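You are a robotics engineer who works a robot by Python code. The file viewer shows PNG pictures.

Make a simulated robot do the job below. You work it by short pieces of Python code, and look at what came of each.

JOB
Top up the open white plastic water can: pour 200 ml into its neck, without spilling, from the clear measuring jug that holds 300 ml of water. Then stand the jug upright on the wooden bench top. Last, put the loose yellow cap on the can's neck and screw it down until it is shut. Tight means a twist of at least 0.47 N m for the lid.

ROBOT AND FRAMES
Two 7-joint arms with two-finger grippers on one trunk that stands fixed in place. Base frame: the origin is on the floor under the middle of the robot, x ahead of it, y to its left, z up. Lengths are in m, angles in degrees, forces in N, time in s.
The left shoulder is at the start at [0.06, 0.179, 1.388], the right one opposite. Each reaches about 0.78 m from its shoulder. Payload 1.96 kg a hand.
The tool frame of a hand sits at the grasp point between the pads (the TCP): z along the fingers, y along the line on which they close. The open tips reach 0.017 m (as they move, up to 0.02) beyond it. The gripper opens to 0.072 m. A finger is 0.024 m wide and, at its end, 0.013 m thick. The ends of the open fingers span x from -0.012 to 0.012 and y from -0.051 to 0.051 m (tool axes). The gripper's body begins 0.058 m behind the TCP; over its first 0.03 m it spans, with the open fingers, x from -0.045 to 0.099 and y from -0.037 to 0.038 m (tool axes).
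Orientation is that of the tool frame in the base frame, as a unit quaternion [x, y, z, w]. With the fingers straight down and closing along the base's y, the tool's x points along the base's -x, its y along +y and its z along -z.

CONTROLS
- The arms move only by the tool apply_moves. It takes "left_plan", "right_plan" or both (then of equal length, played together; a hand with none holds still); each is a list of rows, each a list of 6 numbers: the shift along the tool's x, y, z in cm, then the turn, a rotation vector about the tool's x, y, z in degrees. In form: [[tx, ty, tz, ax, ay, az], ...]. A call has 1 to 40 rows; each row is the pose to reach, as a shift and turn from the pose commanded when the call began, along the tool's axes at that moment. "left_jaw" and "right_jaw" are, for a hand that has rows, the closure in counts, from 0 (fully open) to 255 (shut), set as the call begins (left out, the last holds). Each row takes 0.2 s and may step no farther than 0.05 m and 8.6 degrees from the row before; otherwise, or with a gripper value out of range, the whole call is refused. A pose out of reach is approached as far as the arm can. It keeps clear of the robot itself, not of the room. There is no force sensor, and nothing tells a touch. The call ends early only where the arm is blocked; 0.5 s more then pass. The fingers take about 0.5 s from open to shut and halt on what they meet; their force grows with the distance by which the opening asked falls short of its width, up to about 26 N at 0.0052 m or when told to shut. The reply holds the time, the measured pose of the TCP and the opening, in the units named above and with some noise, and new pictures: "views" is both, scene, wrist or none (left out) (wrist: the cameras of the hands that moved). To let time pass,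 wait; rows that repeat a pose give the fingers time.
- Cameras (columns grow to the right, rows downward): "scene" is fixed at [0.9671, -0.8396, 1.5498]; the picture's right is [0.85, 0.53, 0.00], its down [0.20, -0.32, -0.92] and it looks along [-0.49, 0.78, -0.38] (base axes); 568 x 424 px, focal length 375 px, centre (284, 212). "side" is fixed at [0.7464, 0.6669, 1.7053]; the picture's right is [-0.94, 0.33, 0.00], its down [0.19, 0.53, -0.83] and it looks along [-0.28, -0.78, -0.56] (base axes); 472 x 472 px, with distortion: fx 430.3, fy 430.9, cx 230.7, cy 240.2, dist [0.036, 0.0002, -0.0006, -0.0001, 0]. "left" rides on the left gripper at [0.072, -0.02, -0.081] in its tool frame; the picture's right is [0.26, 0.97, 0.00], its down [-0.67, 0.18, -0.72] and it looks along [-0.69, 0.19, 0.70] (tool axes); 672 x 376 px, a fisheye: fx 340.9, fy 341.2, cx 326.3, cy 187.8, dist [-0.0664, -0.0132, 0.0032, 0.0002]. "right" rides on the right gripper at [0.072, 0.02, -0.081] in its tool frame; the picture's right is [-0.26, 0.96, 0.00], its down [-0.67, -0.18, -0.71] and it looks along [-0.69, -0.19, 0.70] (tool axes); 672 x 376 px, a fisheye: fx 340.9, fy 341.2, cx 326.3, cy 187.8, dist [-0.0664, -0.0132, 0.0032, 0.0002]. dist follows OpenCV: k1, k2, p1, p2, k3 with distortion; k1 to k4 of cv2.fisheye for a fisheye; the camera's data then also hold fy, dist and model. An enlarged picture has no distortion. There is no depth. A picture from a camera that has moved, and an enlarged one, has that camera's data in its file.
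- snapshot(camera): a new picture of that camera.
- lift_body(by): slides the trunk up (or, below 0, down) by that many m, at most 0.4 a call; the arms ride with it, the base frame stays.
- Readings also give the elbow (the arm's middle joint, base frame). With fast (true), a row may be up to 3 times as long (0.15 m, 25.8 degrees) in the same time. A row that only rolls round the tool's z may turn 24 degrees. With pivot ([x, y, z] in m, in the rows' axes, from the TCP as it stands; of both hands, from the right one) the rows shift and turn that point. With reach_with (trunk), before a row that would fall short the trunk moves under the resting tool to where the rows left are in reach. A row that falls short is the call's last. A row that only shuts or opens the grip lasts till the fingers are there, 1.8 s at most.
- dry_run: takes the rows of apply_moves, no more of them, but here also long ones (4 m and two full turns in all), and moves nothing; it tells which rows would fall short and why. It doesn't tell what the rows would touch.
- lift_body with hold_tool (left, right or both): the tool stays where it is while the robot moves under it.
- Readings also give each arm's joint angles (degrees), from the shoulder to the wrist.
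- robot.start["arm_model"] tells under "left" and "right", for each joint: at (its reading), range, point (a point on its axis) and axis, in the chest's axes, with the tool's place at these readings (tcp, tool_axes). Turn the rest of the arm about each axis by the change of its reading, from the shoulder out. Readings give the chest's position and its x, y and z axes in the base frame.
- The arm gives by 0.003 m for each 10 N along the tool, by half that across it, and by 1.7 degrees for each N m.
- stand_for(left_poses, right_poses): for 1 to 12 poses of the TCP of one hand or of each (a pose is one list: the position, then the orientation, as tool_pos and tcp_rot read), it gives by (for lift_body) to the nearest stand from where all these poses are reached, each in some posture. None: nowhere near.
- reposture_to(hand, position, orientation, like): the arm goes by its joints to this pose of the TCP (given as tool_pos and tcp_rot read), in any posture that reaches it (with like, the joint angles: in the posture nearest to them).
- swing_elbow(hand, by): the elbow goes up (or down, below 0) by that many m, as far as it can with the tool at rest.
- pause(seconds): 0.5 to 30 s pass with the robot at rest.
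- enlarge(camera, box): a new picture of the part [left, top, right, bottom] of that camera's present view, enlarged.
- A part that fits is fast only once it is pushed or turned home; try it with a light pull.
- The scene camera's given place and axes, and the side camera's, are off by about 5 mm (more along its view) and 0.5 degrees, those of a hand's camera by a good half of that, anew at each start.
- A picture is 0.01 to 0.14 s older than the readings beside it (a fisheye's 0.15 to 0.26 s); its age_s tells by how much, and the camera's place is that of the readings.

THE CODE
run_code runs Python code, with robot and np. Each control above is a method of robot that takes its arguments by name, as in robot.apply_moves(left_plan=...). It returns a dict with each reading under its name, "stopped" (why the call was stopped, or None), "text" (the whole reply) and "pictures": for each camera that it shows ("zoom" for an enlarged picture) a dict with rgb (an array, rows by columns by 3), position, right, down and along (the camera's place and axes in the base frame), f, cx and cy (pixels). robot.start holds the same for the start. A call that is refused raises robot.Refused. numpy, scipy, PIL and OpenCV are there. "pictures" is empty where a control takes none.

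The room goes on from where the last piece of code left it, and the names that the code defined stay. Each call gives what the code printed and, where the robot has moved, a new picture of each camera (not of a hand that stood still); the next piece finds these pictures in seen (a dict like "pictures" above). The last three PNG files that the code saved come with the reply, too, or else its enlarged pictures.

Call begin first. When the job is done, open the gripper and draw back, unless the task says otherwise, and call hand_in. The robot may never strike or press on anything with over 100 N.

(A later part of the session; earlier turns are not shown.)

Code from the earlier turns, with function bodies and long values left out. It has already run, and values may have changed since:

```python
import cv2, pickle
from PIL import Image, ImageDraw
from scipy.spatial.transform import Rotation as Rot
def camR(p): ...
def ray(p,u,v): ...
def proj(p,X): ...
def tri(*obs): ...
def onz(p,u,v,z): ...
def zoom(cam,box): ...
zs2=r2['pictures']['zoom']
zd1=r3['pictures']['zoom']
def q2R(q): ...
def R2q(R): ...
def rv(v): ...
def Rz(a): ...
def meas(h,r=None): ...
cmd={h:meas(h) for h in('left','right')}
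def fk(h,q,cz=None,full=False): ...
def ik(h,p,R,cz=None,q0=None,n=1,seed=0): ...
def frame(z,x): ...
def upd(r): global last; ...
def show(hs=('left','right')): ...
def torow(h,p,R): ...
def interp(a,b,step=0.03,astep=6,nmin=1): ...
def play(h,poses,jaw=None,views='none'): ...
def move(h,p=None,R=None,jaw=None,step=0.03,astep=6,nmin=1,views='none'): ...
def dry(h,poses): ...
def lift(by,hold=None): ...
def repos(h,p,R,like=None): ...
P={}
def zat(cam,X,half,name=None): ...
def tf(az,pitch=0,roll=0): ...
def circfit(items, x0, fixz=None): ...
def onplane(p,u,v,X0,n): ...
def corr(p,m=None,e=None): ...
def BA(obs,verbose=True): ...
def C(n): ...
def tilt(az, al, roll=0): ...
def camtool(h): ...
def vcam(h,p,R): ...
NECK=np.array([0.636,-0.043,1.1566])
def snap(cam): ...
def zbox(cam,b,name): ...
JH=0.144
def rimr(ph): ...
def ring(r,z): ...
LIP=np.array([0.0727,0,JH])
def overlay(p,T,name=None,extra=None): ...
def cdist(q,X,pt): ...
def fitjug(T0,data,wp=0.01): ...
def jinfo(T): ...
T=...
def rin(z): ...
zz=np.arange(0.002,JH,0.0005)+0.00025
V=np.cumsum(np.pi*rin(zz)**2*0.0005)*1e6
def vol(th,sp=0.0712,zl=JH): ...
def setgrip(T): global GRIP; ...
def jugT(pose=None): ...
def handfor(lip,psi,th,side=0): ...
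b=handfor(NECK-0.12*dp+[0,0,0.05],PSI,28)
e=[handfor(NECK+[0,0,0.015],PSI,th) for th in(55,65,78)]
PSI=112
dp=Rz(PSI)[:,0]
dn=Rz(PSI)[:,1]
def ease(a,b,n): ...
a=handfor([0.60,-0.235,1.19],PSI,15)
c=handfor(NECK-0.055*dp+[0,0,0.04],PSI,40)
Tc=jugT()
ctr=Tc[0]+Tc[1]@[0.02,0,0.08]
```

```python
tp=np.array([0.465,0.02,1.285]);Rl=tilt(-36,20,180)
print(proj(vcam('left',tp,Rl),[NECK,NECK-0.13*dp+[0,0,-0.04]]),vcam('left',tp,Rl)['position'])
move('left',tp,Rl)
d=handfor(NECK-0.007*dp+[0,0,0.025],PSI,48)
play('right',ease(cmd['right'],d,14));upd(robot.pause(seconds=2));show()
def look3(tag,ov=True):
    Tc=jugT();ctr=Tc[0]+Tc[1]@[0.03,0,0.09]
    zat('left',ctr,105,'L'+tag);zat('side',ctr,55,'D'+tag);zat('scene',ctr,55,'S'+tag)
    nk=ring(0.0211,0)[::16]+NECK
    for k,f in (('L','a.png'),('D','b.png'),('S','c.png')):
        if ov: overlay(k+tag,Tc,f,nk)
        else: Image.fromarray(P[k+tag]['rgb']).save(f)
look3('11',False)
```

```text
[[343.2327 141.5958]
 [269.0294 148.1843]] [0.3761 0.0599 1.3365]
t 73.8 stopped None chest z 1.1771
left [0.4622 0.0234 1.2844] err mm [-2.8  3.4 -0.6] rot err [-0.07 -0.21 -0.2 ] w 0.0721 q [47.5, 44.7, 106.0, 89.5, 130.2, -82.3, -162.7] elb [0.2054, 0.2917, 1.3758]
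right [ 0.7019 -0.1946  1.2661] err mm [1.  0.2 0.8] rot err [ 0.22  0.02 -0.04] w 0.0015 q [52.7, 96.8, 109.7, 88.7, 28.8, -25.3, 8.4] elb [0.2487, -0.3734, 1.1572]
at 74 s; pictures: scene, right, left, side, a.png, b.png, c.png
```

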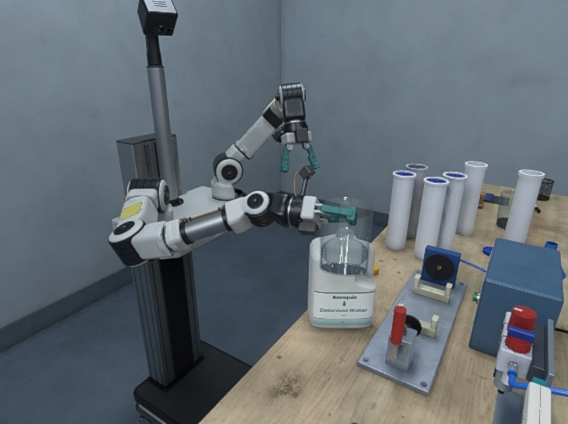

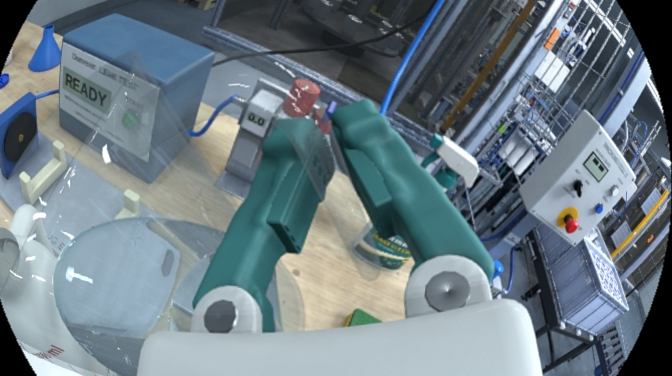

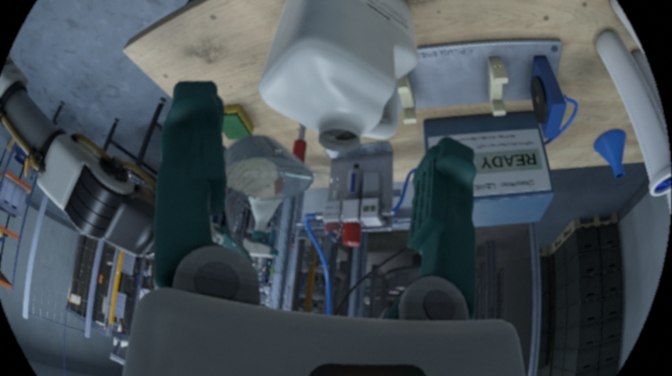

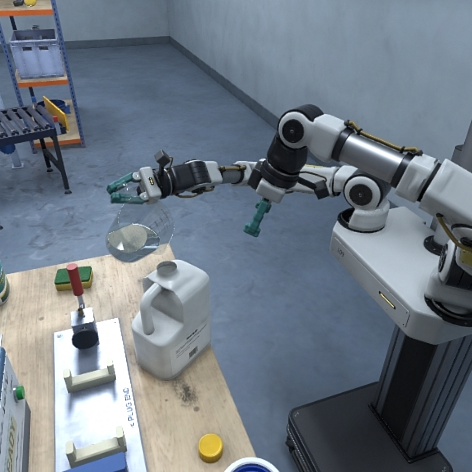

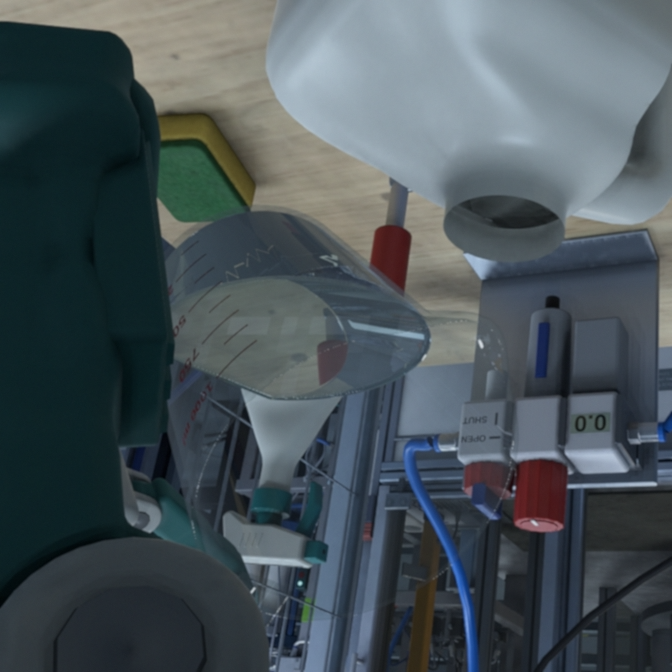

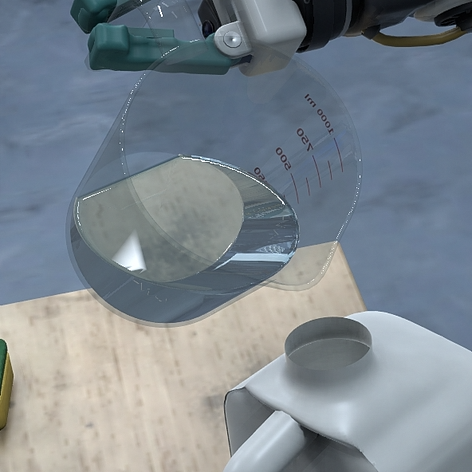

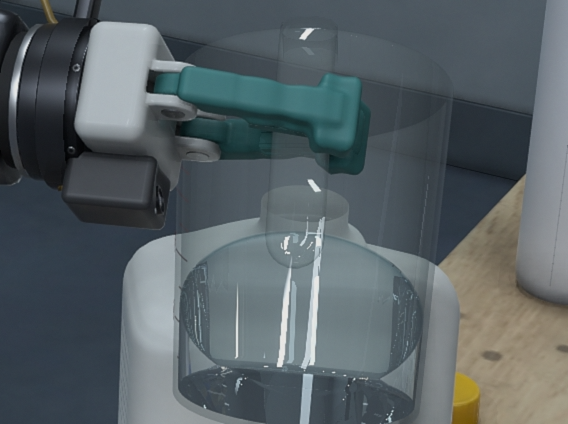

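```python
Tc=jugT();lipw=Tc[0]+Tc[1]@LIP
zat('left',(lipw+NECK)/2,42,'L12');zat('left',Tc[0]+Tc[1]@[0.01,0.05,0.07],45,'L12m');zat('side',lipw+[0,0,0.015],32,'D12')
nk=ring(0.0211,0)[::16]+NECK
overlay('L12',Tc,'a.png',nk);overlay('L12m',Tc,'b.png',nk);im=overlay('D12',Tc,None,nk)
Image.fromarray(np.hstack([P['D12']['rgb'],im])).save('c.png')
```

```text
at 74 s; pictures: a.png, b.png, c.png
```

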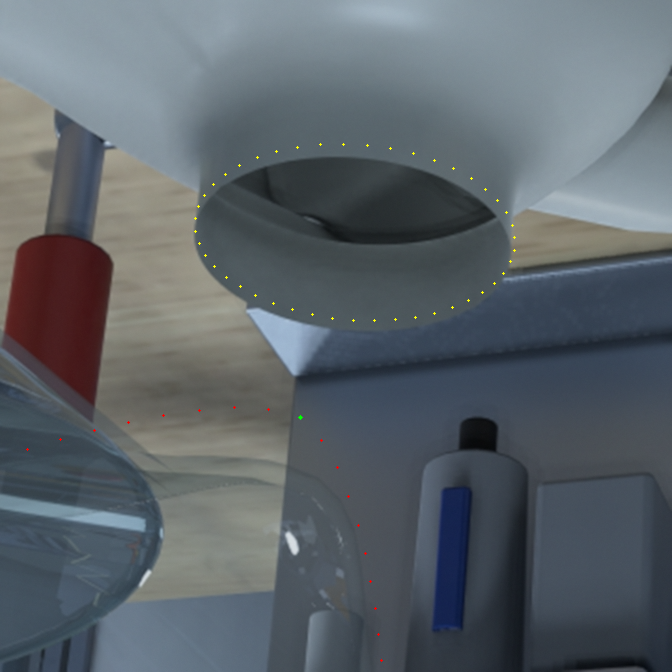

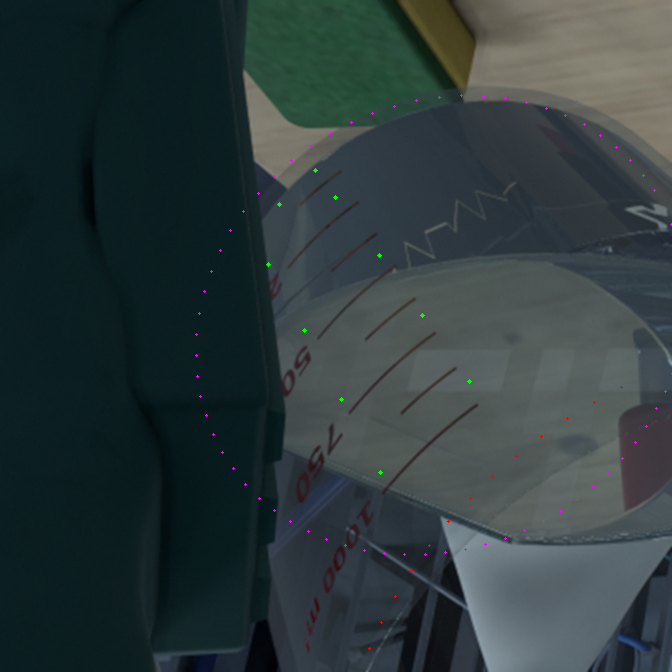

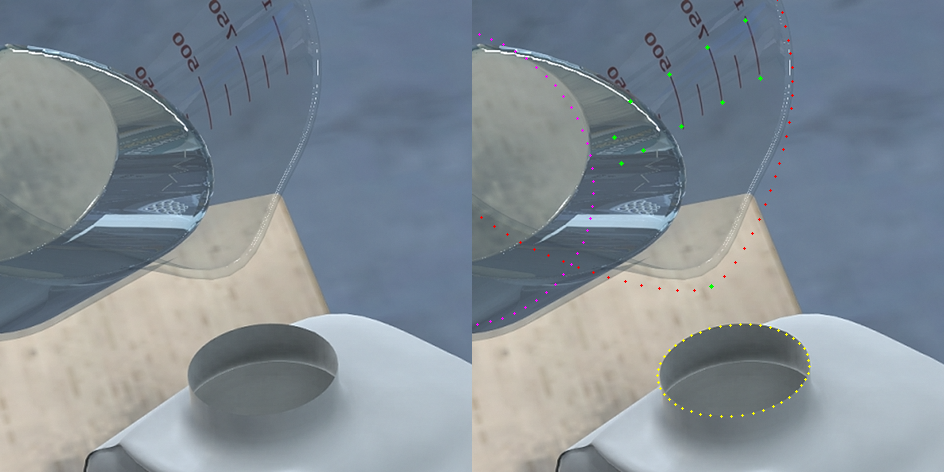

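```python
def reg(n,uv,X=None):
    X=NECK if X is None else X
    P[n].pop('e',None);q=C(n);o,d=ray(q,*uv);v=(X-o)-d*((X-o)@d)
    P[n]['position']=np.array(P[n]['position'])+v;print('reg',n,(v*1000).round(1))
def share(n,ref):
    for k in('position','right','down','along'):P[n][k]=np.array(P[ref][k])
    P[n].pop('e',None)
reg('L12',(353.5,243.5));share('L12m','L12');share('L11','L12')
reg('D12',(263,369.5));share('D11','D12');reg('S11',(304,203))
T=fitjug(jugT(),{'L12m':dict(m1000a=(477,405),m1000b=(384,492),m750a=(436,333),m750b=(349,413),m500a=(396,266),m500b=(318,339),m250a=(358,201),m250b=(288,268),m125a=(341,171),m125b=(301,204)),
'D12':dict(m1000a=(287,73),m1000b=(274,17),m750a=(250,101),m750b=(237,46),m500a=(211,128),m500b=(199,77),rim=[(318,60),(300,150),(265,225),(245,262),(220,277),(180,275),(130,262)]),
'D11':dict(rim=[(122,135),(135,88),(362,170),(150,217)]),'S11':dict(rim=[(452,88),(400,42),(250,33)]),'L12':dict(rim=[(355,540),(362,590)])})
jinfo(T);lw=T[0]+T[1]@LIP;print('lip rel',(lw-NECK)@dp,(lw-NECK)@dn,(lw-NECK)[2])
overlay('L12',T,'a.png',nk);overlay('L11',T,'b.png',nk)
Image.fromarray(np.hstack([overlay('D11',T,None,nk)[:424],overlay('S11',T,None,nk)])).save('c.png')
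```

```text
reg L12 [-0.4  0.2 -0.7]
reg D12 [ 0.4 -0.2  0.1]
reg S11 [ 0.4 -0.  -0.4]
res mm [ 0.1 -0.  -0.1 -0.1 -0.1 -0.1  0.  -0.3  0.  -0.  -0.2 -0.5 -0.3 -0.
 -0.4 -0.5 -0.4 -0.  -0.1 -0.2 -0.2  0.3 -0.6  0.  -0.3  0.1 -0.5  0.4
 -0.4  0.4 -0.3  0.2 -0.3  1.   1.8  0.1 -0.5 -0.5 -0.4  0.7  0.9 -1.1
  0.4  0.7  0.1 -2.3 -0.1  0.9]
origin [ 0.6975 -0.1908  1.1389] tilt 45.48 tilt az 112.7 side roll -1.88 y az -249.1 lip [ 0.6413 -0.0478  1.1881]
lip rel -0.006441776294951687 -0.0030754743833469114 0.031455958494576164
at 74 s; pictures: a.png, b.png, c.png
```

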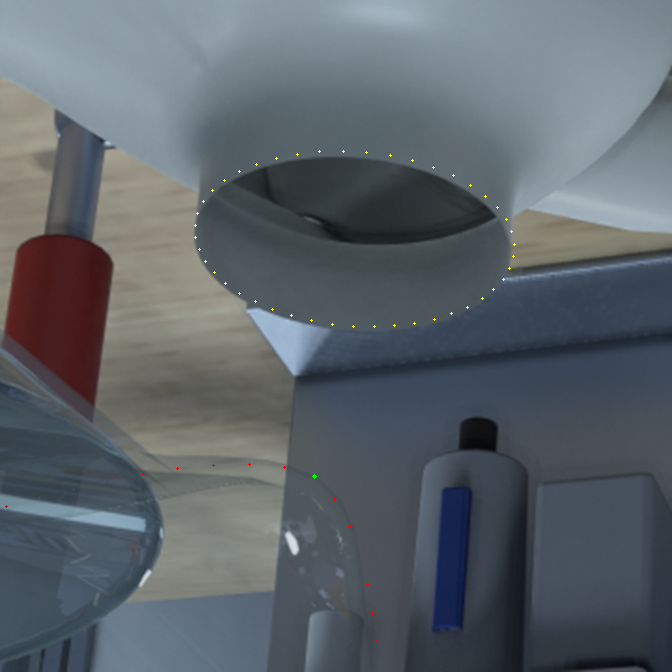

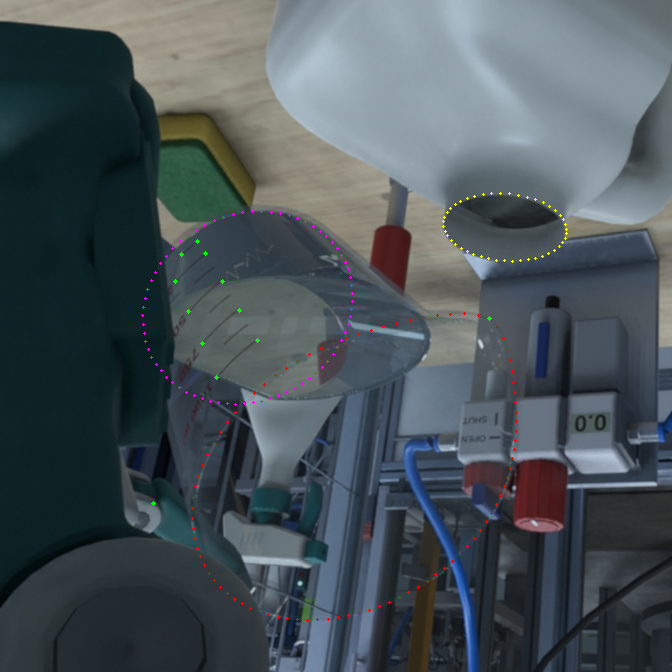

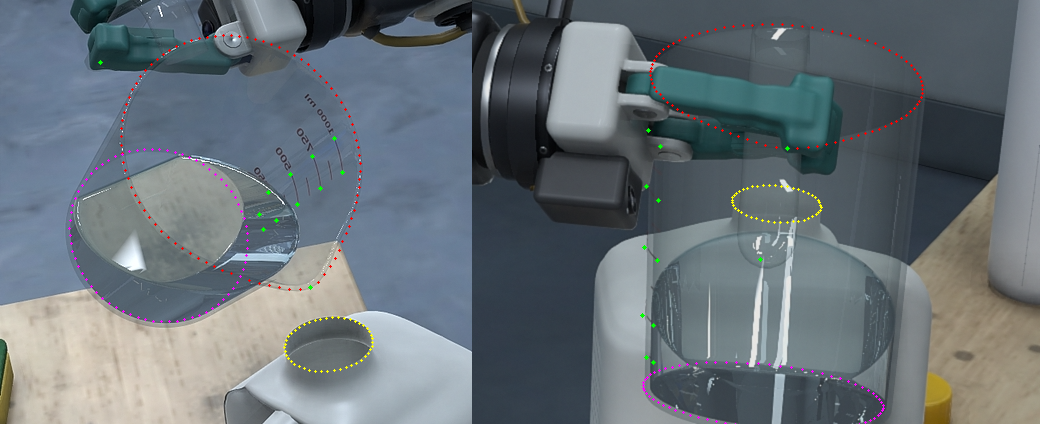

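```python
setgrip(T)
LOFF=np.array([-0.006,0.0,0.016])
def pourpose(th,off=None):
    o=LOFF if off is None else off
    return handfor(NECK+o[0]*dp+o[1]*dn+[0,0,o[2]],PSI,th)
# inner wall sample for water outline
def rinner(phi,z):
    k=np.clip((z-0.108)/(JH-0.108),0,1)
    return rin(z)+0.0140*np.exp(-np.abs(phi/24.)**1.5)*k**1.5
gx,gy,gz=np.meshgrid(np.arange(-0.06,0.075,0.001)+0.0005,np.arange(-0.06,0.06,0.001)+0.0005,np.arange(0.002,JH,0.001)+0.0005,indexing='ij')
ins=np.hypot(gx,gy)<rinner(np.degrees(np.arctan2(gy,gx)),gz);VOX=np.c_[gx[ins],gy[ins],gz[ins]];del gx,gy,gz
def level(T,ml):
    h=VOX@T[1][2]+T[0][2];return np.partition(h,int(ml*1000))[int(ml*1000)]
def volat(T,zl): return ((VOX@T[1][2]+T[0][2])<zl).sum()/1000
def waterline(T,zl):
    t,R=T;out=[];zs=np.linspace(0.002,JH,285)
    for a in np.arange(-180,180,3.):
        r=rinner(a,zs);X=np.c_[r*np.cos(np.radians(a)),r*np.sin(np.radians(a)),zs]@R.T+t
        i=np.where((X[:-1,2]<zl)&(X[1:,2]>=zl))[0]
        if len(i):out.append(X[i[0]])
    for y in np.arange(-0.047,0.047,0.004):
        x=(zl-t[2]-R[2,1]*y-R[2,2]*0.002)/R[2,0]
        if np.hypot(x,y)<0.0472:out.append(R@[x,y,0.002]+t)
    return np.array(out)
def look(tag,ml=300):
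    Tc=jugT();lipw=Tc[0]+Tc[1]@LIP
    zat('left',Tc[0]+Tc[1]@[0.04,0.01,0.09],78,'L'+tag);zat('side',Tc[0]+Tc[1]@[0.045,0,0.085],46,'D'+tag)
    for n in('L'+tag,'D'+tag):share(n,n[0]+'12')
    ex=np.vstack([nk,waterline(Tc,level(Tc,ml))])
    Image.fromarray(np.hstack([P['L'+tag]['rgb'],overlay('L'+tag,Tc,None,ex)])).save('a.png')
    Image.fromarray(np.hstack([P['D'+tag]['rgb'],overlay('D'+tag,Tc,None,ex)])).save('b.png')
play('right',ease(cmd['right'],pourpose(54),14));upd(robot.pause(seconds=2));show(['right'])
look('13')
```

```text
t 79.4 stopped None chest z 1.1768
right [ 0.6985 -0.1815  1.2723] err mm [ 0.4 -0.4 -0.1] rot err [ 0.73  0.13 -0.51] w 0.0013 q [52.7, 92.8, 107.5, 89.2, 30.0, -25.2, 3.8] elb [0.2482, -0.3745, 1.174]
at 79 s; pictures: scene, right, side, a.png, b.png
```

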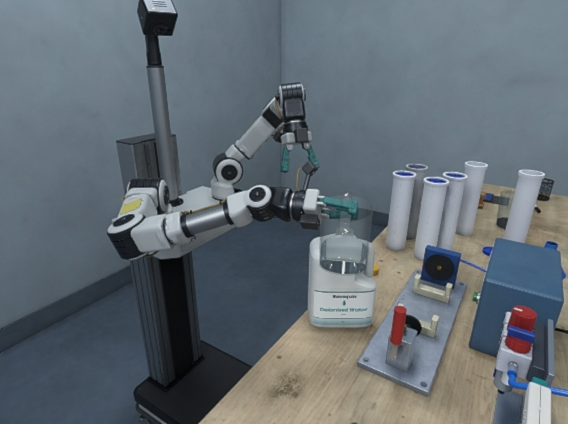

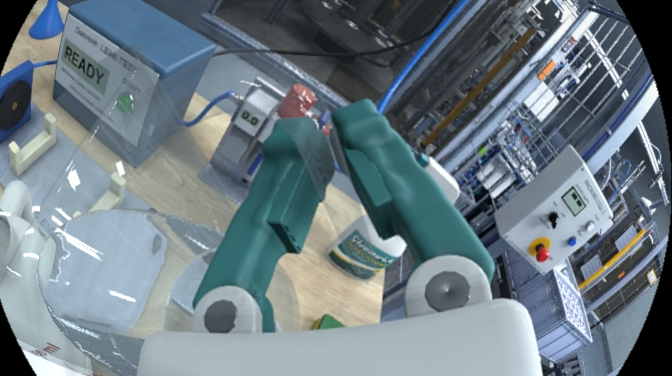

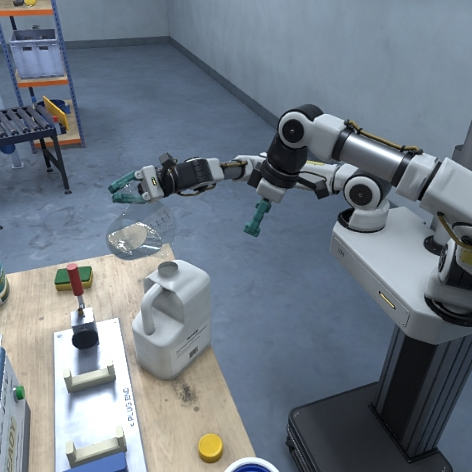

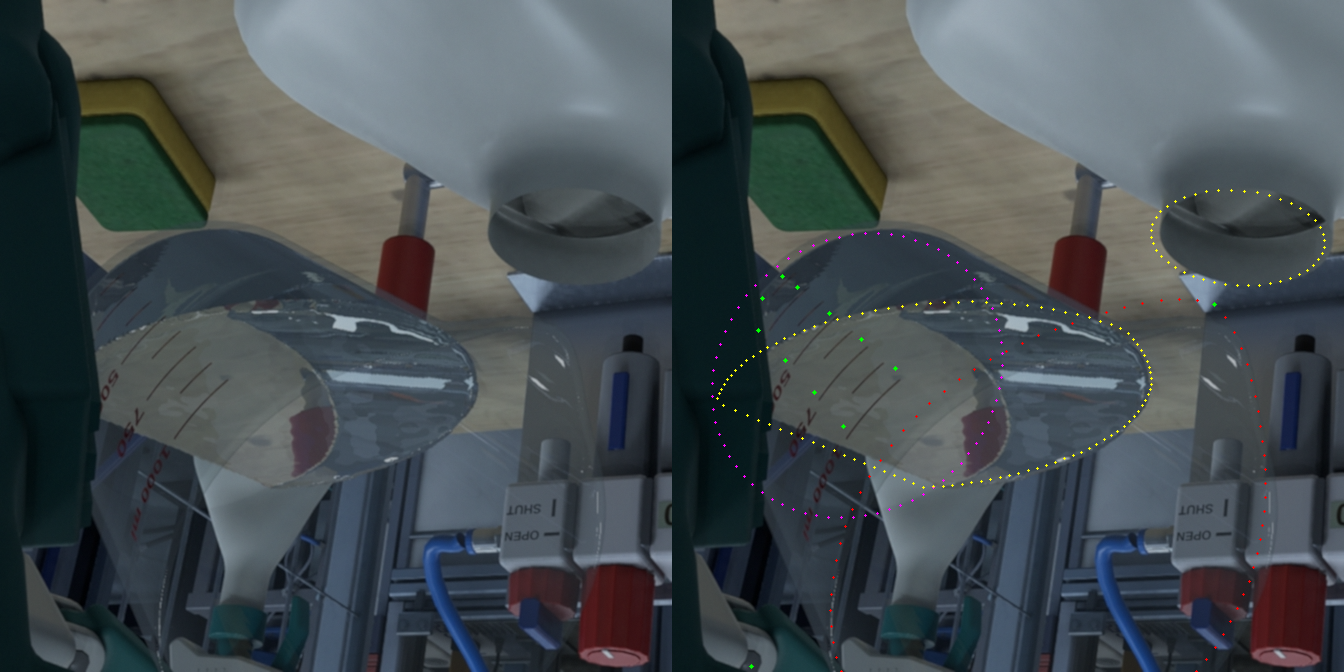

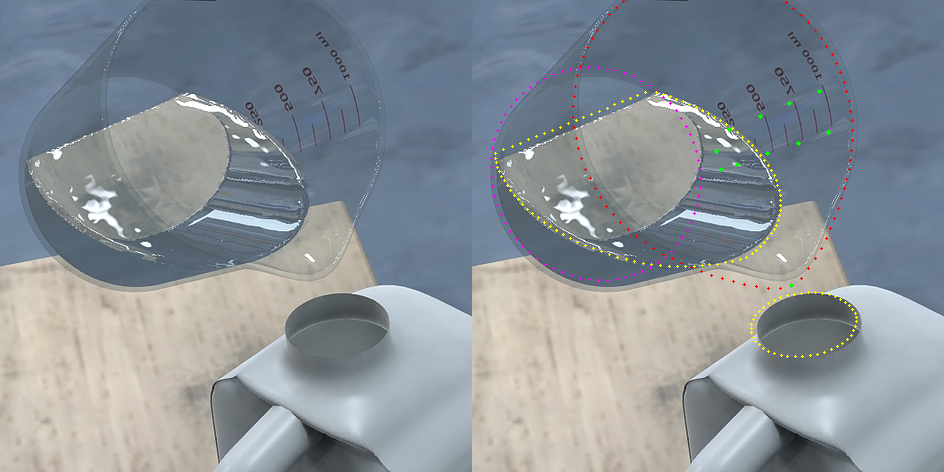

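```python
z=zoom('side',[100,210,260,390]);z2=zoom('scene',[280,210,410,340])
def blend(a,b):
    g=lambda x:cv2.cvtColor(np.ascontiguousarray(x),cv2.COLOR_RGB2GRAY)
    return np.dstack([g(a),g(b),g(b)])
Image.fromarray(np.hstack([z['rgb'],blend(zd1['rgb'],z['rgb'])])).save('a.png')
Image.fromarray(np.hstack([z2['rgb'],blend(zs2['rgb'],z2['rgb'])])).save('b.png')
z3=zoom('right',[0,170,150,376]);Image.fromarray(z3['rgb']).save('c.png')
upd(robot.snapshot(camera='side'));show()
```

```text
t 79.4 stopped None chest z 1.1768
left [0.462  0.0231 1.2845] err mm [-3.   3.1 -0.5] rot err [-0.07 -0.21 -0.2 ] w 0.0721 q [47.7, 44.2, 105.7, 89.4, 130.9, -81.9, -163.1] elb [0.2078, 0.2896, 1.3787]
right [ 0.6985 -0.1815  1.2723] err mm [ 0.4 -0.4 -0.1] rot err [ 0.73  0.13 -0.51] w 0.0013 q [52.7, 92.8, 107.5, 89.2, 30.0, -25.2, 3.8] elb [0.2482, -0.3745, 1.174]
at 79 s; pictures: a.png, b.png, c.png
```

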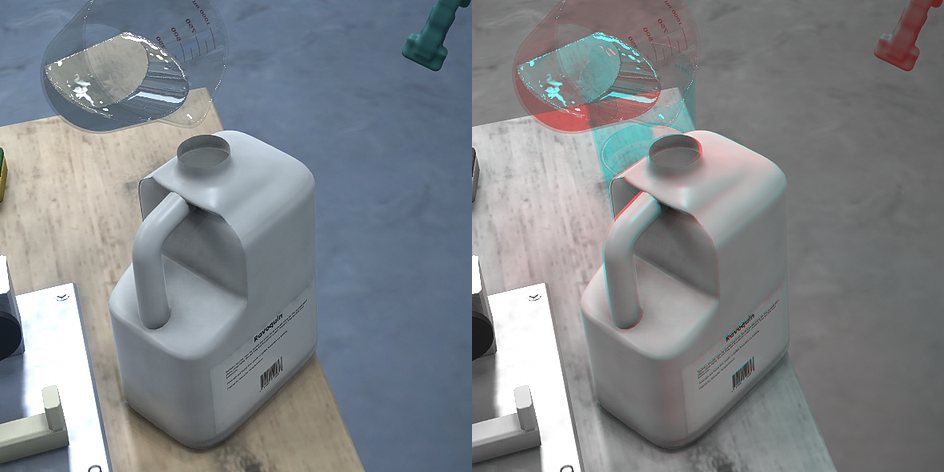

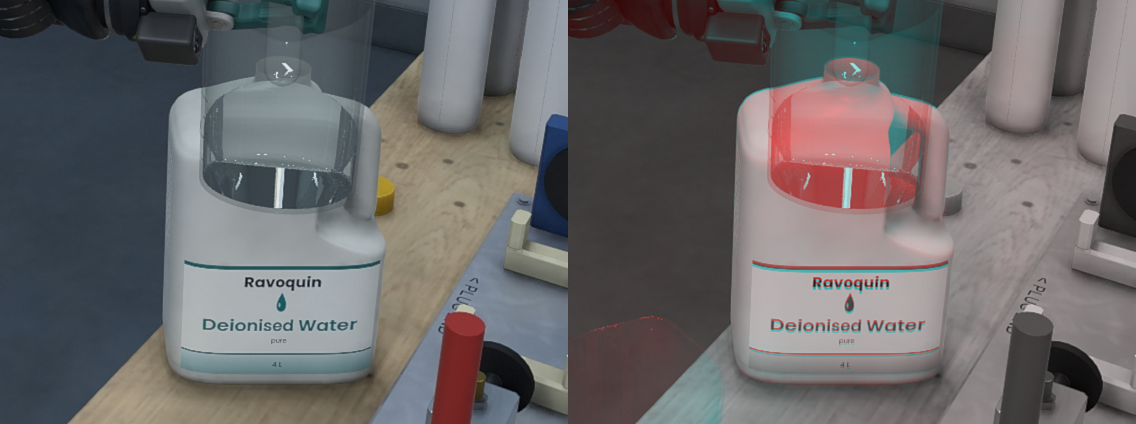

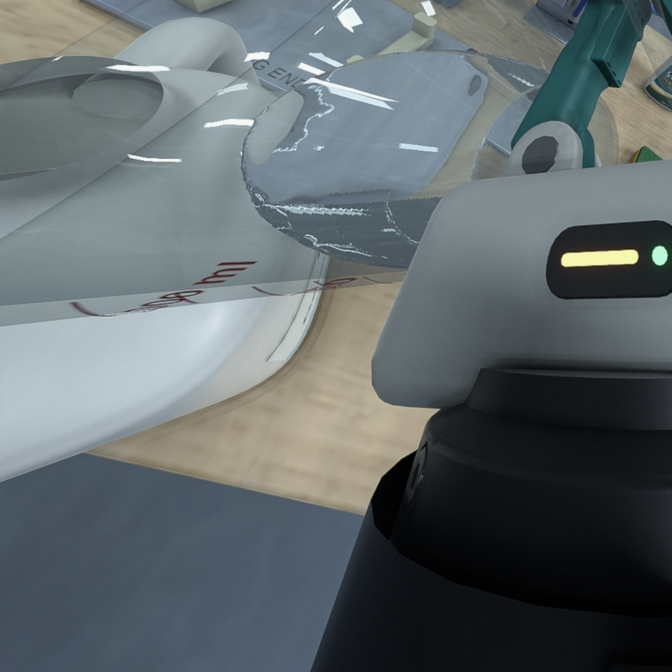

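```python
LOFF=np.array([-0.006,0.0,0.026])
play('right',ease(cmd['right'],pourpose(54),8));upd(robot.pause(seconds=2));show(['right'])
look('14')
def cancheck(f='c.png'):
    z=zoom('side',[100,210,260,390]);z2=zoom('scene',[280,210,410,340])
    Image.fromarray(np.hstack([blend(zd1['rgb'],z['rgb'])[48:],blend(zs2['rgb'],z2['rgb'])])).save(f)
cancheck()
```

```text
t 83.5 stopped None chest z 1.1768
right [ 0.697  -0.1805  1.2826] err mm [-1.1  0.6  0.2] rot err [ 0.45  0.05 -0.22] w 0.0013 q [52.8, 90.8, 107.3, 88.7, 31.8, -25.1, 3.5] elb [0.2486, -0.3772, 1.1867]
at 84 s; pictures: scene, right, side, a.png, b.png, c.png
```

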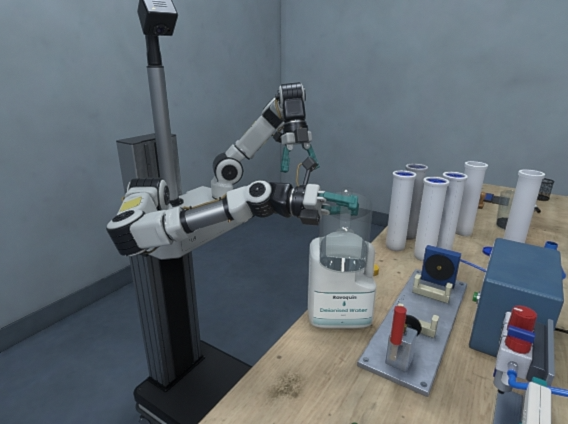

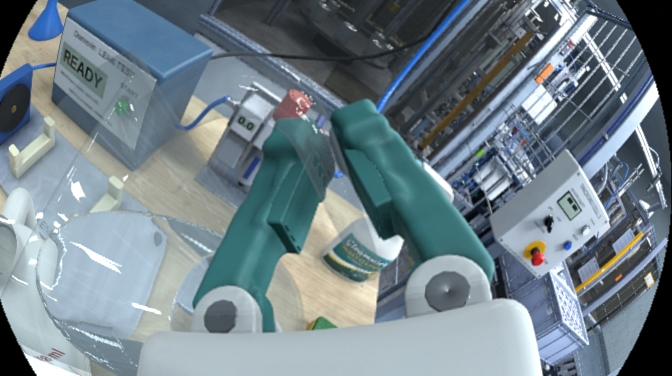

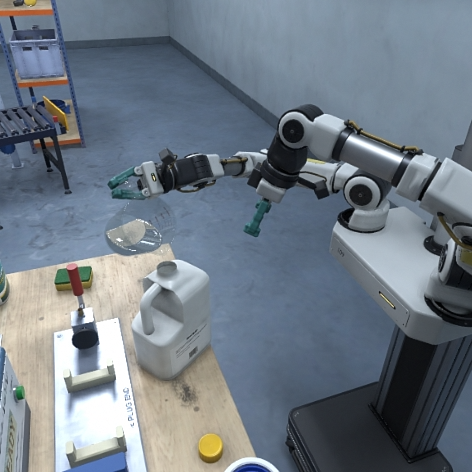

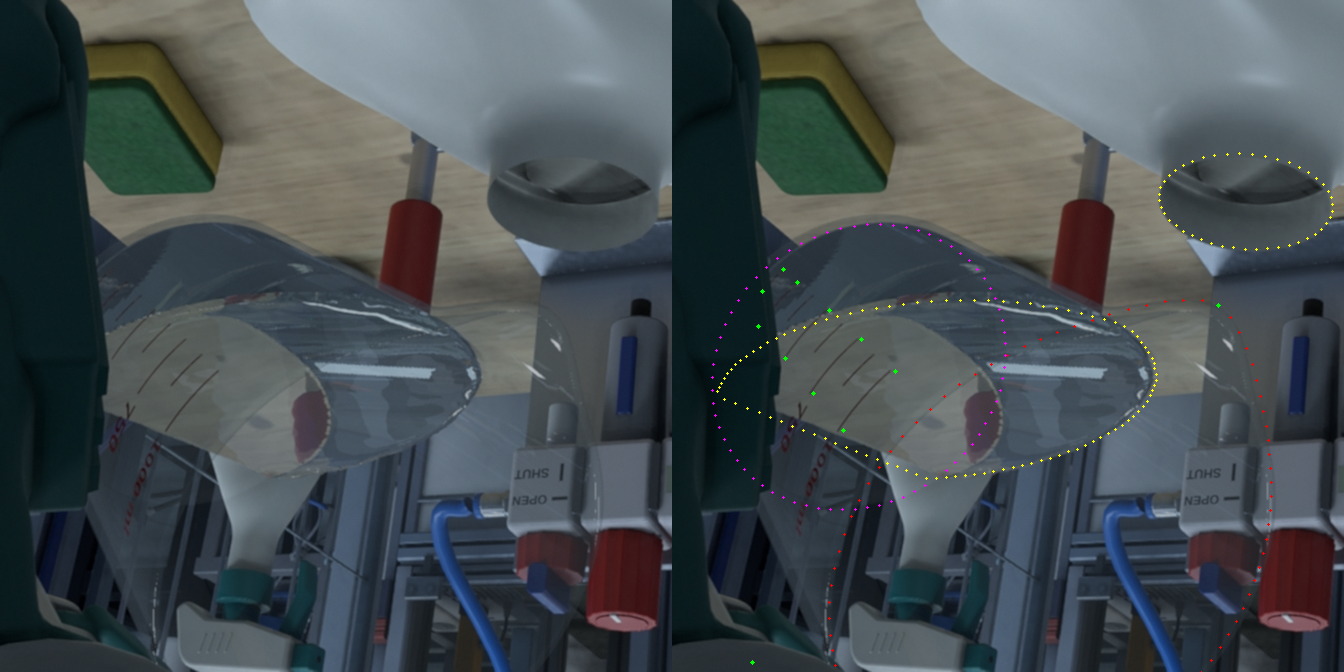

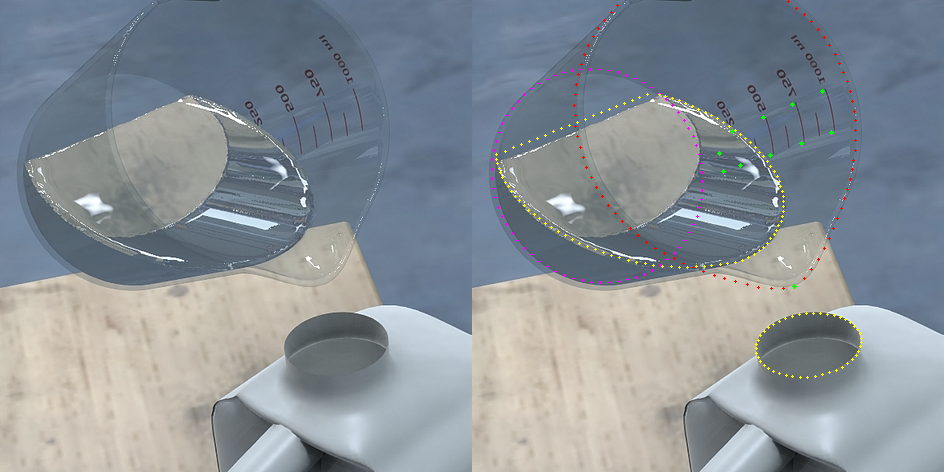

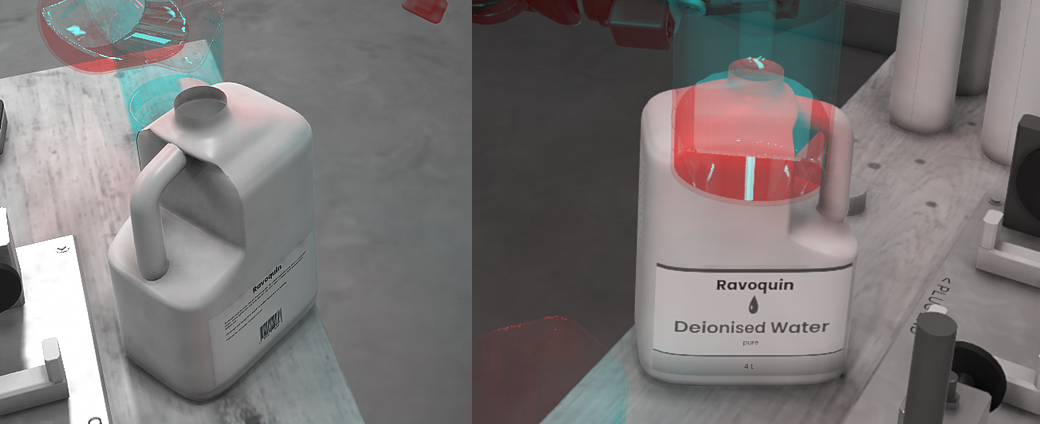

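```python
def lrel(T):
    lw=T[0]+T[1]@LIP-NECK;print('lip rel mm',np.round(np.array([lw@dp,lw@dn,lw[2]])*1000,1))
reg('L14',(573,203.5));reg('D14',(336,344.5))
T=fitjug(jugT(),{'L14':dict(m1000a=(219,371),m1000b=(168,430),m750a=(187,337),m750b=(138,391),m500a=(156,306),m500b=(111,358),rim=[(601,520),(155,600),(570,345),(520,302)]),
'D14':dict(m1000a=(364,130),m1000b=(355,89),m750a=(334,141),m750b=(325,102),m500a=(303,153),m500b=(295,116),rim=[(389,130),(360,225),(340,272),(318,287),(280,281),(110,90),(125,25)])})
jinfo(T);lrel(T)
upd(robot.pause(seconds=4));show(['right'])
setgrip(T)
look('15')
```

```text
reg L14 [0.1 0.  0.1]
reg D14 [-0.2 -0.   0.1]
res mm [ 0.6  0.1 -0.1  0.1 -0.   0.5  0.1  0.4 -0.2  0.9 -0.2 -0.2 -1.2  0.6
  0.7 -0.2 -0.2  0.3 -0.2  0.1 -0.1  0.4  0.1  0.3 -0.1  0.2  0.2  0.1
 -0.5  2.1 -0.5 -1.   0.2  1.2 -1.6]
origin [ 0.6956 -0.1951  1.1578] tilt 53.62 tilt az 112.0 side roll -0.41 y az -248.3 lip [ 0.6367 -0.0474  1.1847]
lip rel mm [-4.3  1.  28.1]
t 87.5 stopped None chest z 1.1768
right [ 0.697  -0.1805  1.2826] err mm [-1.1  0.6  0.2] rot err [ 0.45  0.05 -0.22] w 0.0013 q [52.8, 90.8, 107.3, 88.7, 31.8, -25.1, 3.5] elb [0.2486, -0.3772, 1.1867]
at 88 s; pictures: scene, side, a.png, b.png
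```

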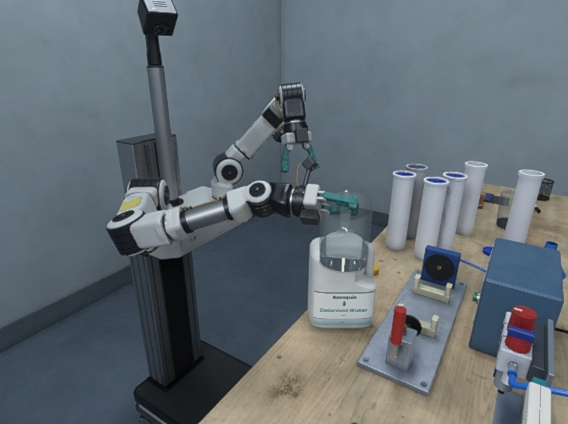

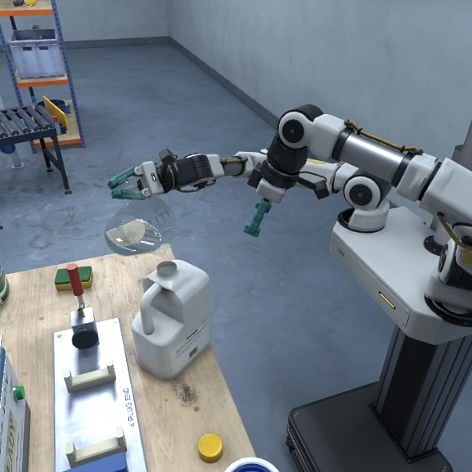

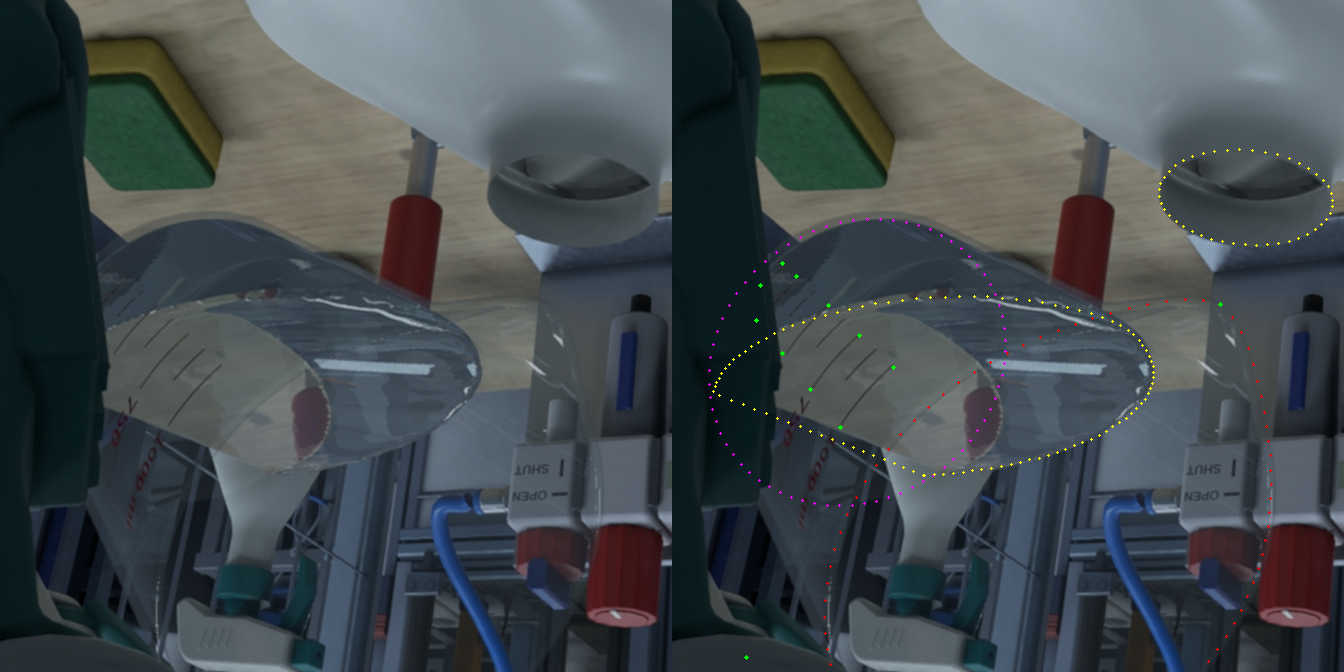

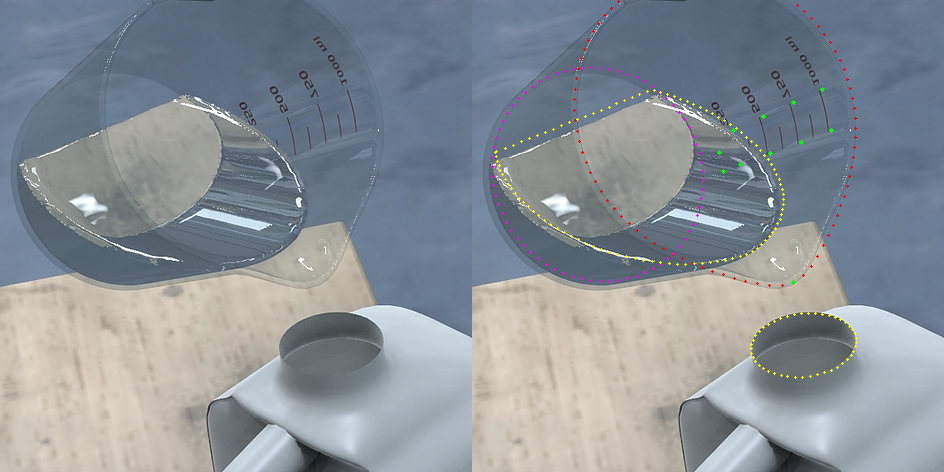

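```python
def look(tag,ml=300):
    Tc=jugT();lipw=Tc[0]+Tc[1]@LIP
    z=zoom('left',LB);z['cam']='left';P['L'+tag]=z
    z=zoom('side',DB);z['cam']='side';P['D'+tag]=z
    for n in('L'+tag,'D'+tag):share(n,n[0]+'14')
    ex=np.vstack([nk,waterline(Tc,level(Tc,ml))])
    Image.fromarray(np.hstack([P['L'+tag]['rgb'],overlay('L'+tag,Tc,None,ex)])).save('a.png')
    Image.fromarray(np.hstack([P['D'+tag]['rgb'],overlay('D'+tag,Tc,None,ex)])).save('b.png')
LB=[214,112,370,268];DB=[98,196,190,288]
def stream(f='c.png'):
    a=zoom('left',[295,115,375,195])['rgb'];b=zoom('side',[140,232,192,284])['rgb']
    Image.fromarray(np.hstack([cv2.resize(np.ascontiguousarray(a[::-1,::-1]),(472,472),interpolation=cv2.INTER_AREA),b])).save(f)
LOFF=np.array([-0.007,0.0,0.027])
play('right',ease(cmd['right'],pourpose(57.5),12));stream();show(['right'])
look('16')
```

```text
t 90.3 stopped None chest z 1.1768
right [ 0.6993 -0.177   1.2914] err mm [ 0.5 -0.8  0.4] rot err [ 0.06  0.   -0.09] w 0.0013 q [52.5, 87.4, 105.7, 87.4, 33.4, -23.8, 1.4] elb [0.2481, -0.3713, 1.1988]
at 91 s; pictures: scene, right, side, c.png, a.png, b.png
```

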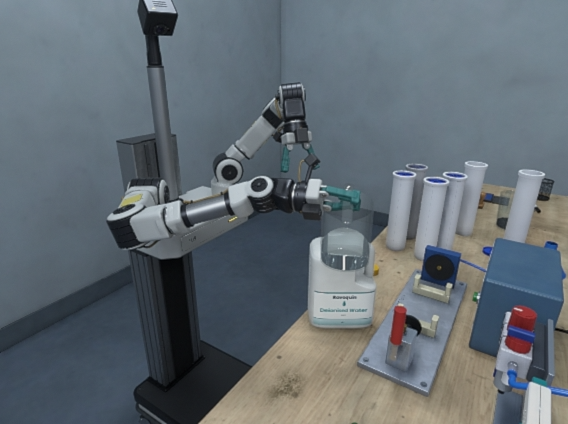

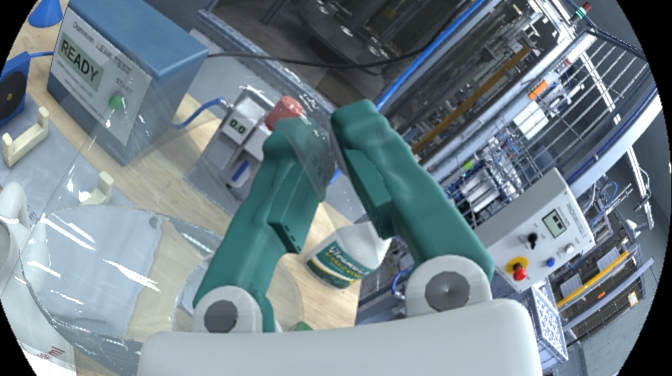

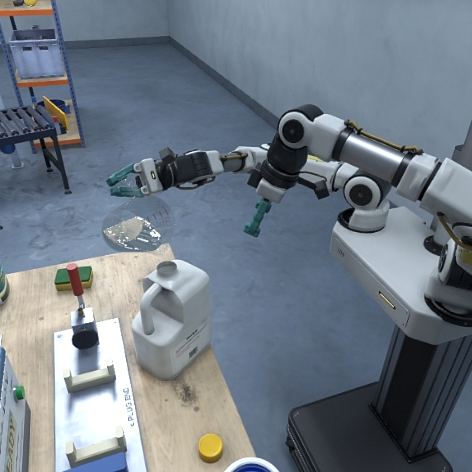

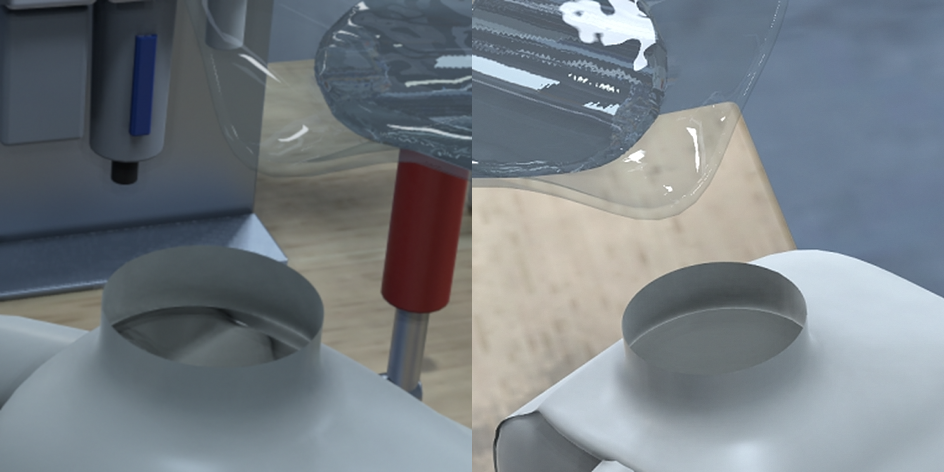

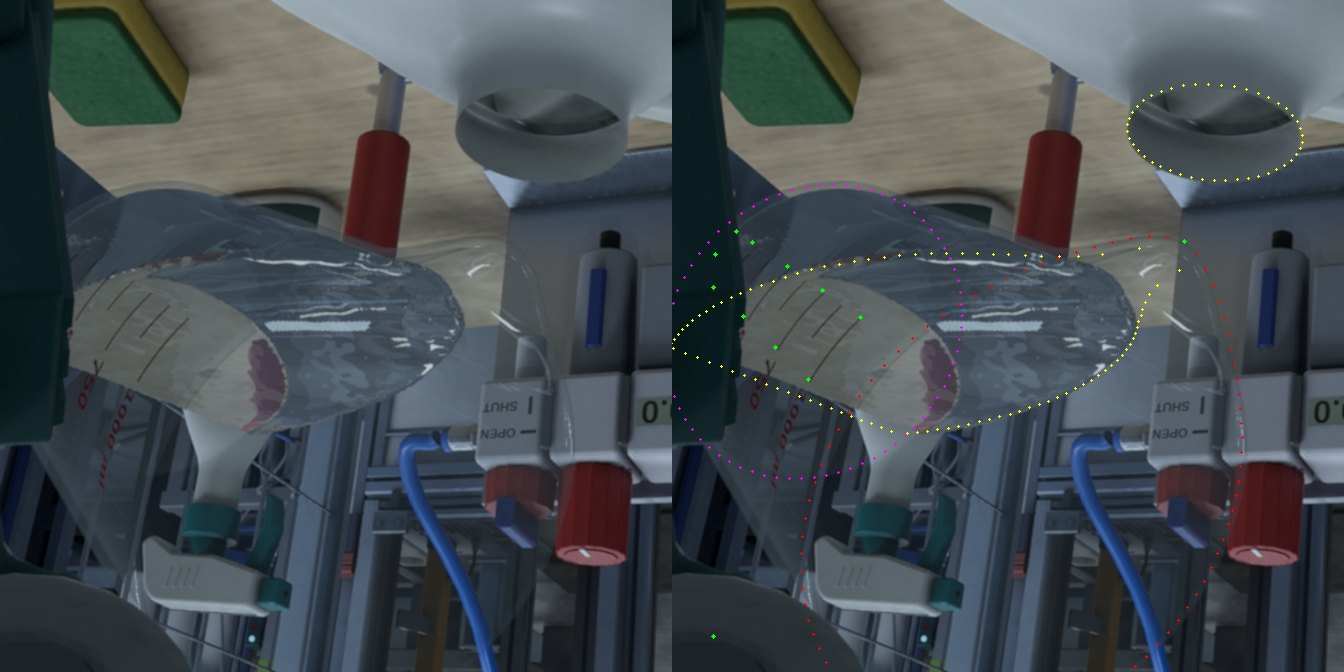

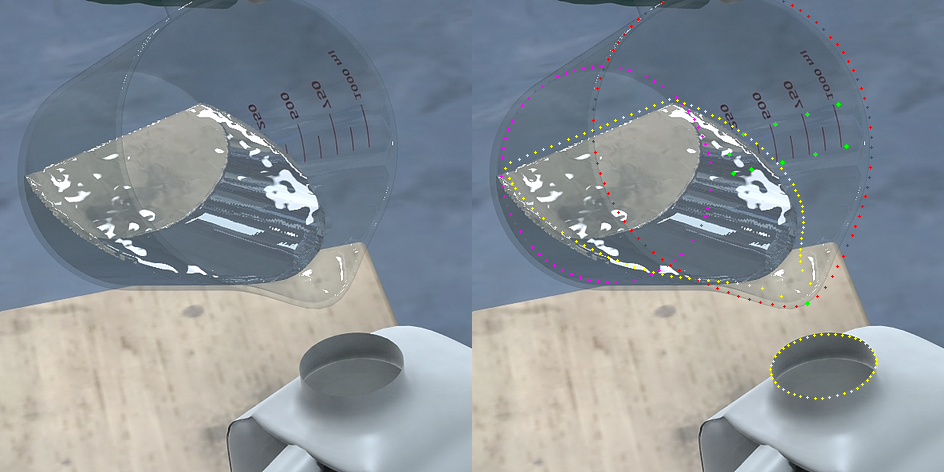

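```python
LOFF=np.array([-0.006,0.0,0.026])
play('right',ease(cmd['right'],pourpose(60),12));stream();show(['right'])
look('17')
```

```text
t 93.3 stopped None chest z 1.1768
right [ 0.6965 -0.1684  1.297 ] err mm [-0.1  2.4  1. ] rot err [ 0.39 -0.02 -0.06] w 0.0013 q [52.3, 86.7, 105.8, 88.1, 32.2, -24.4, 1.1] elb [0.251, -0.3701, 1.201]
at 96 s; pictures: scene, right, side, c.png, a.png, b.png
```

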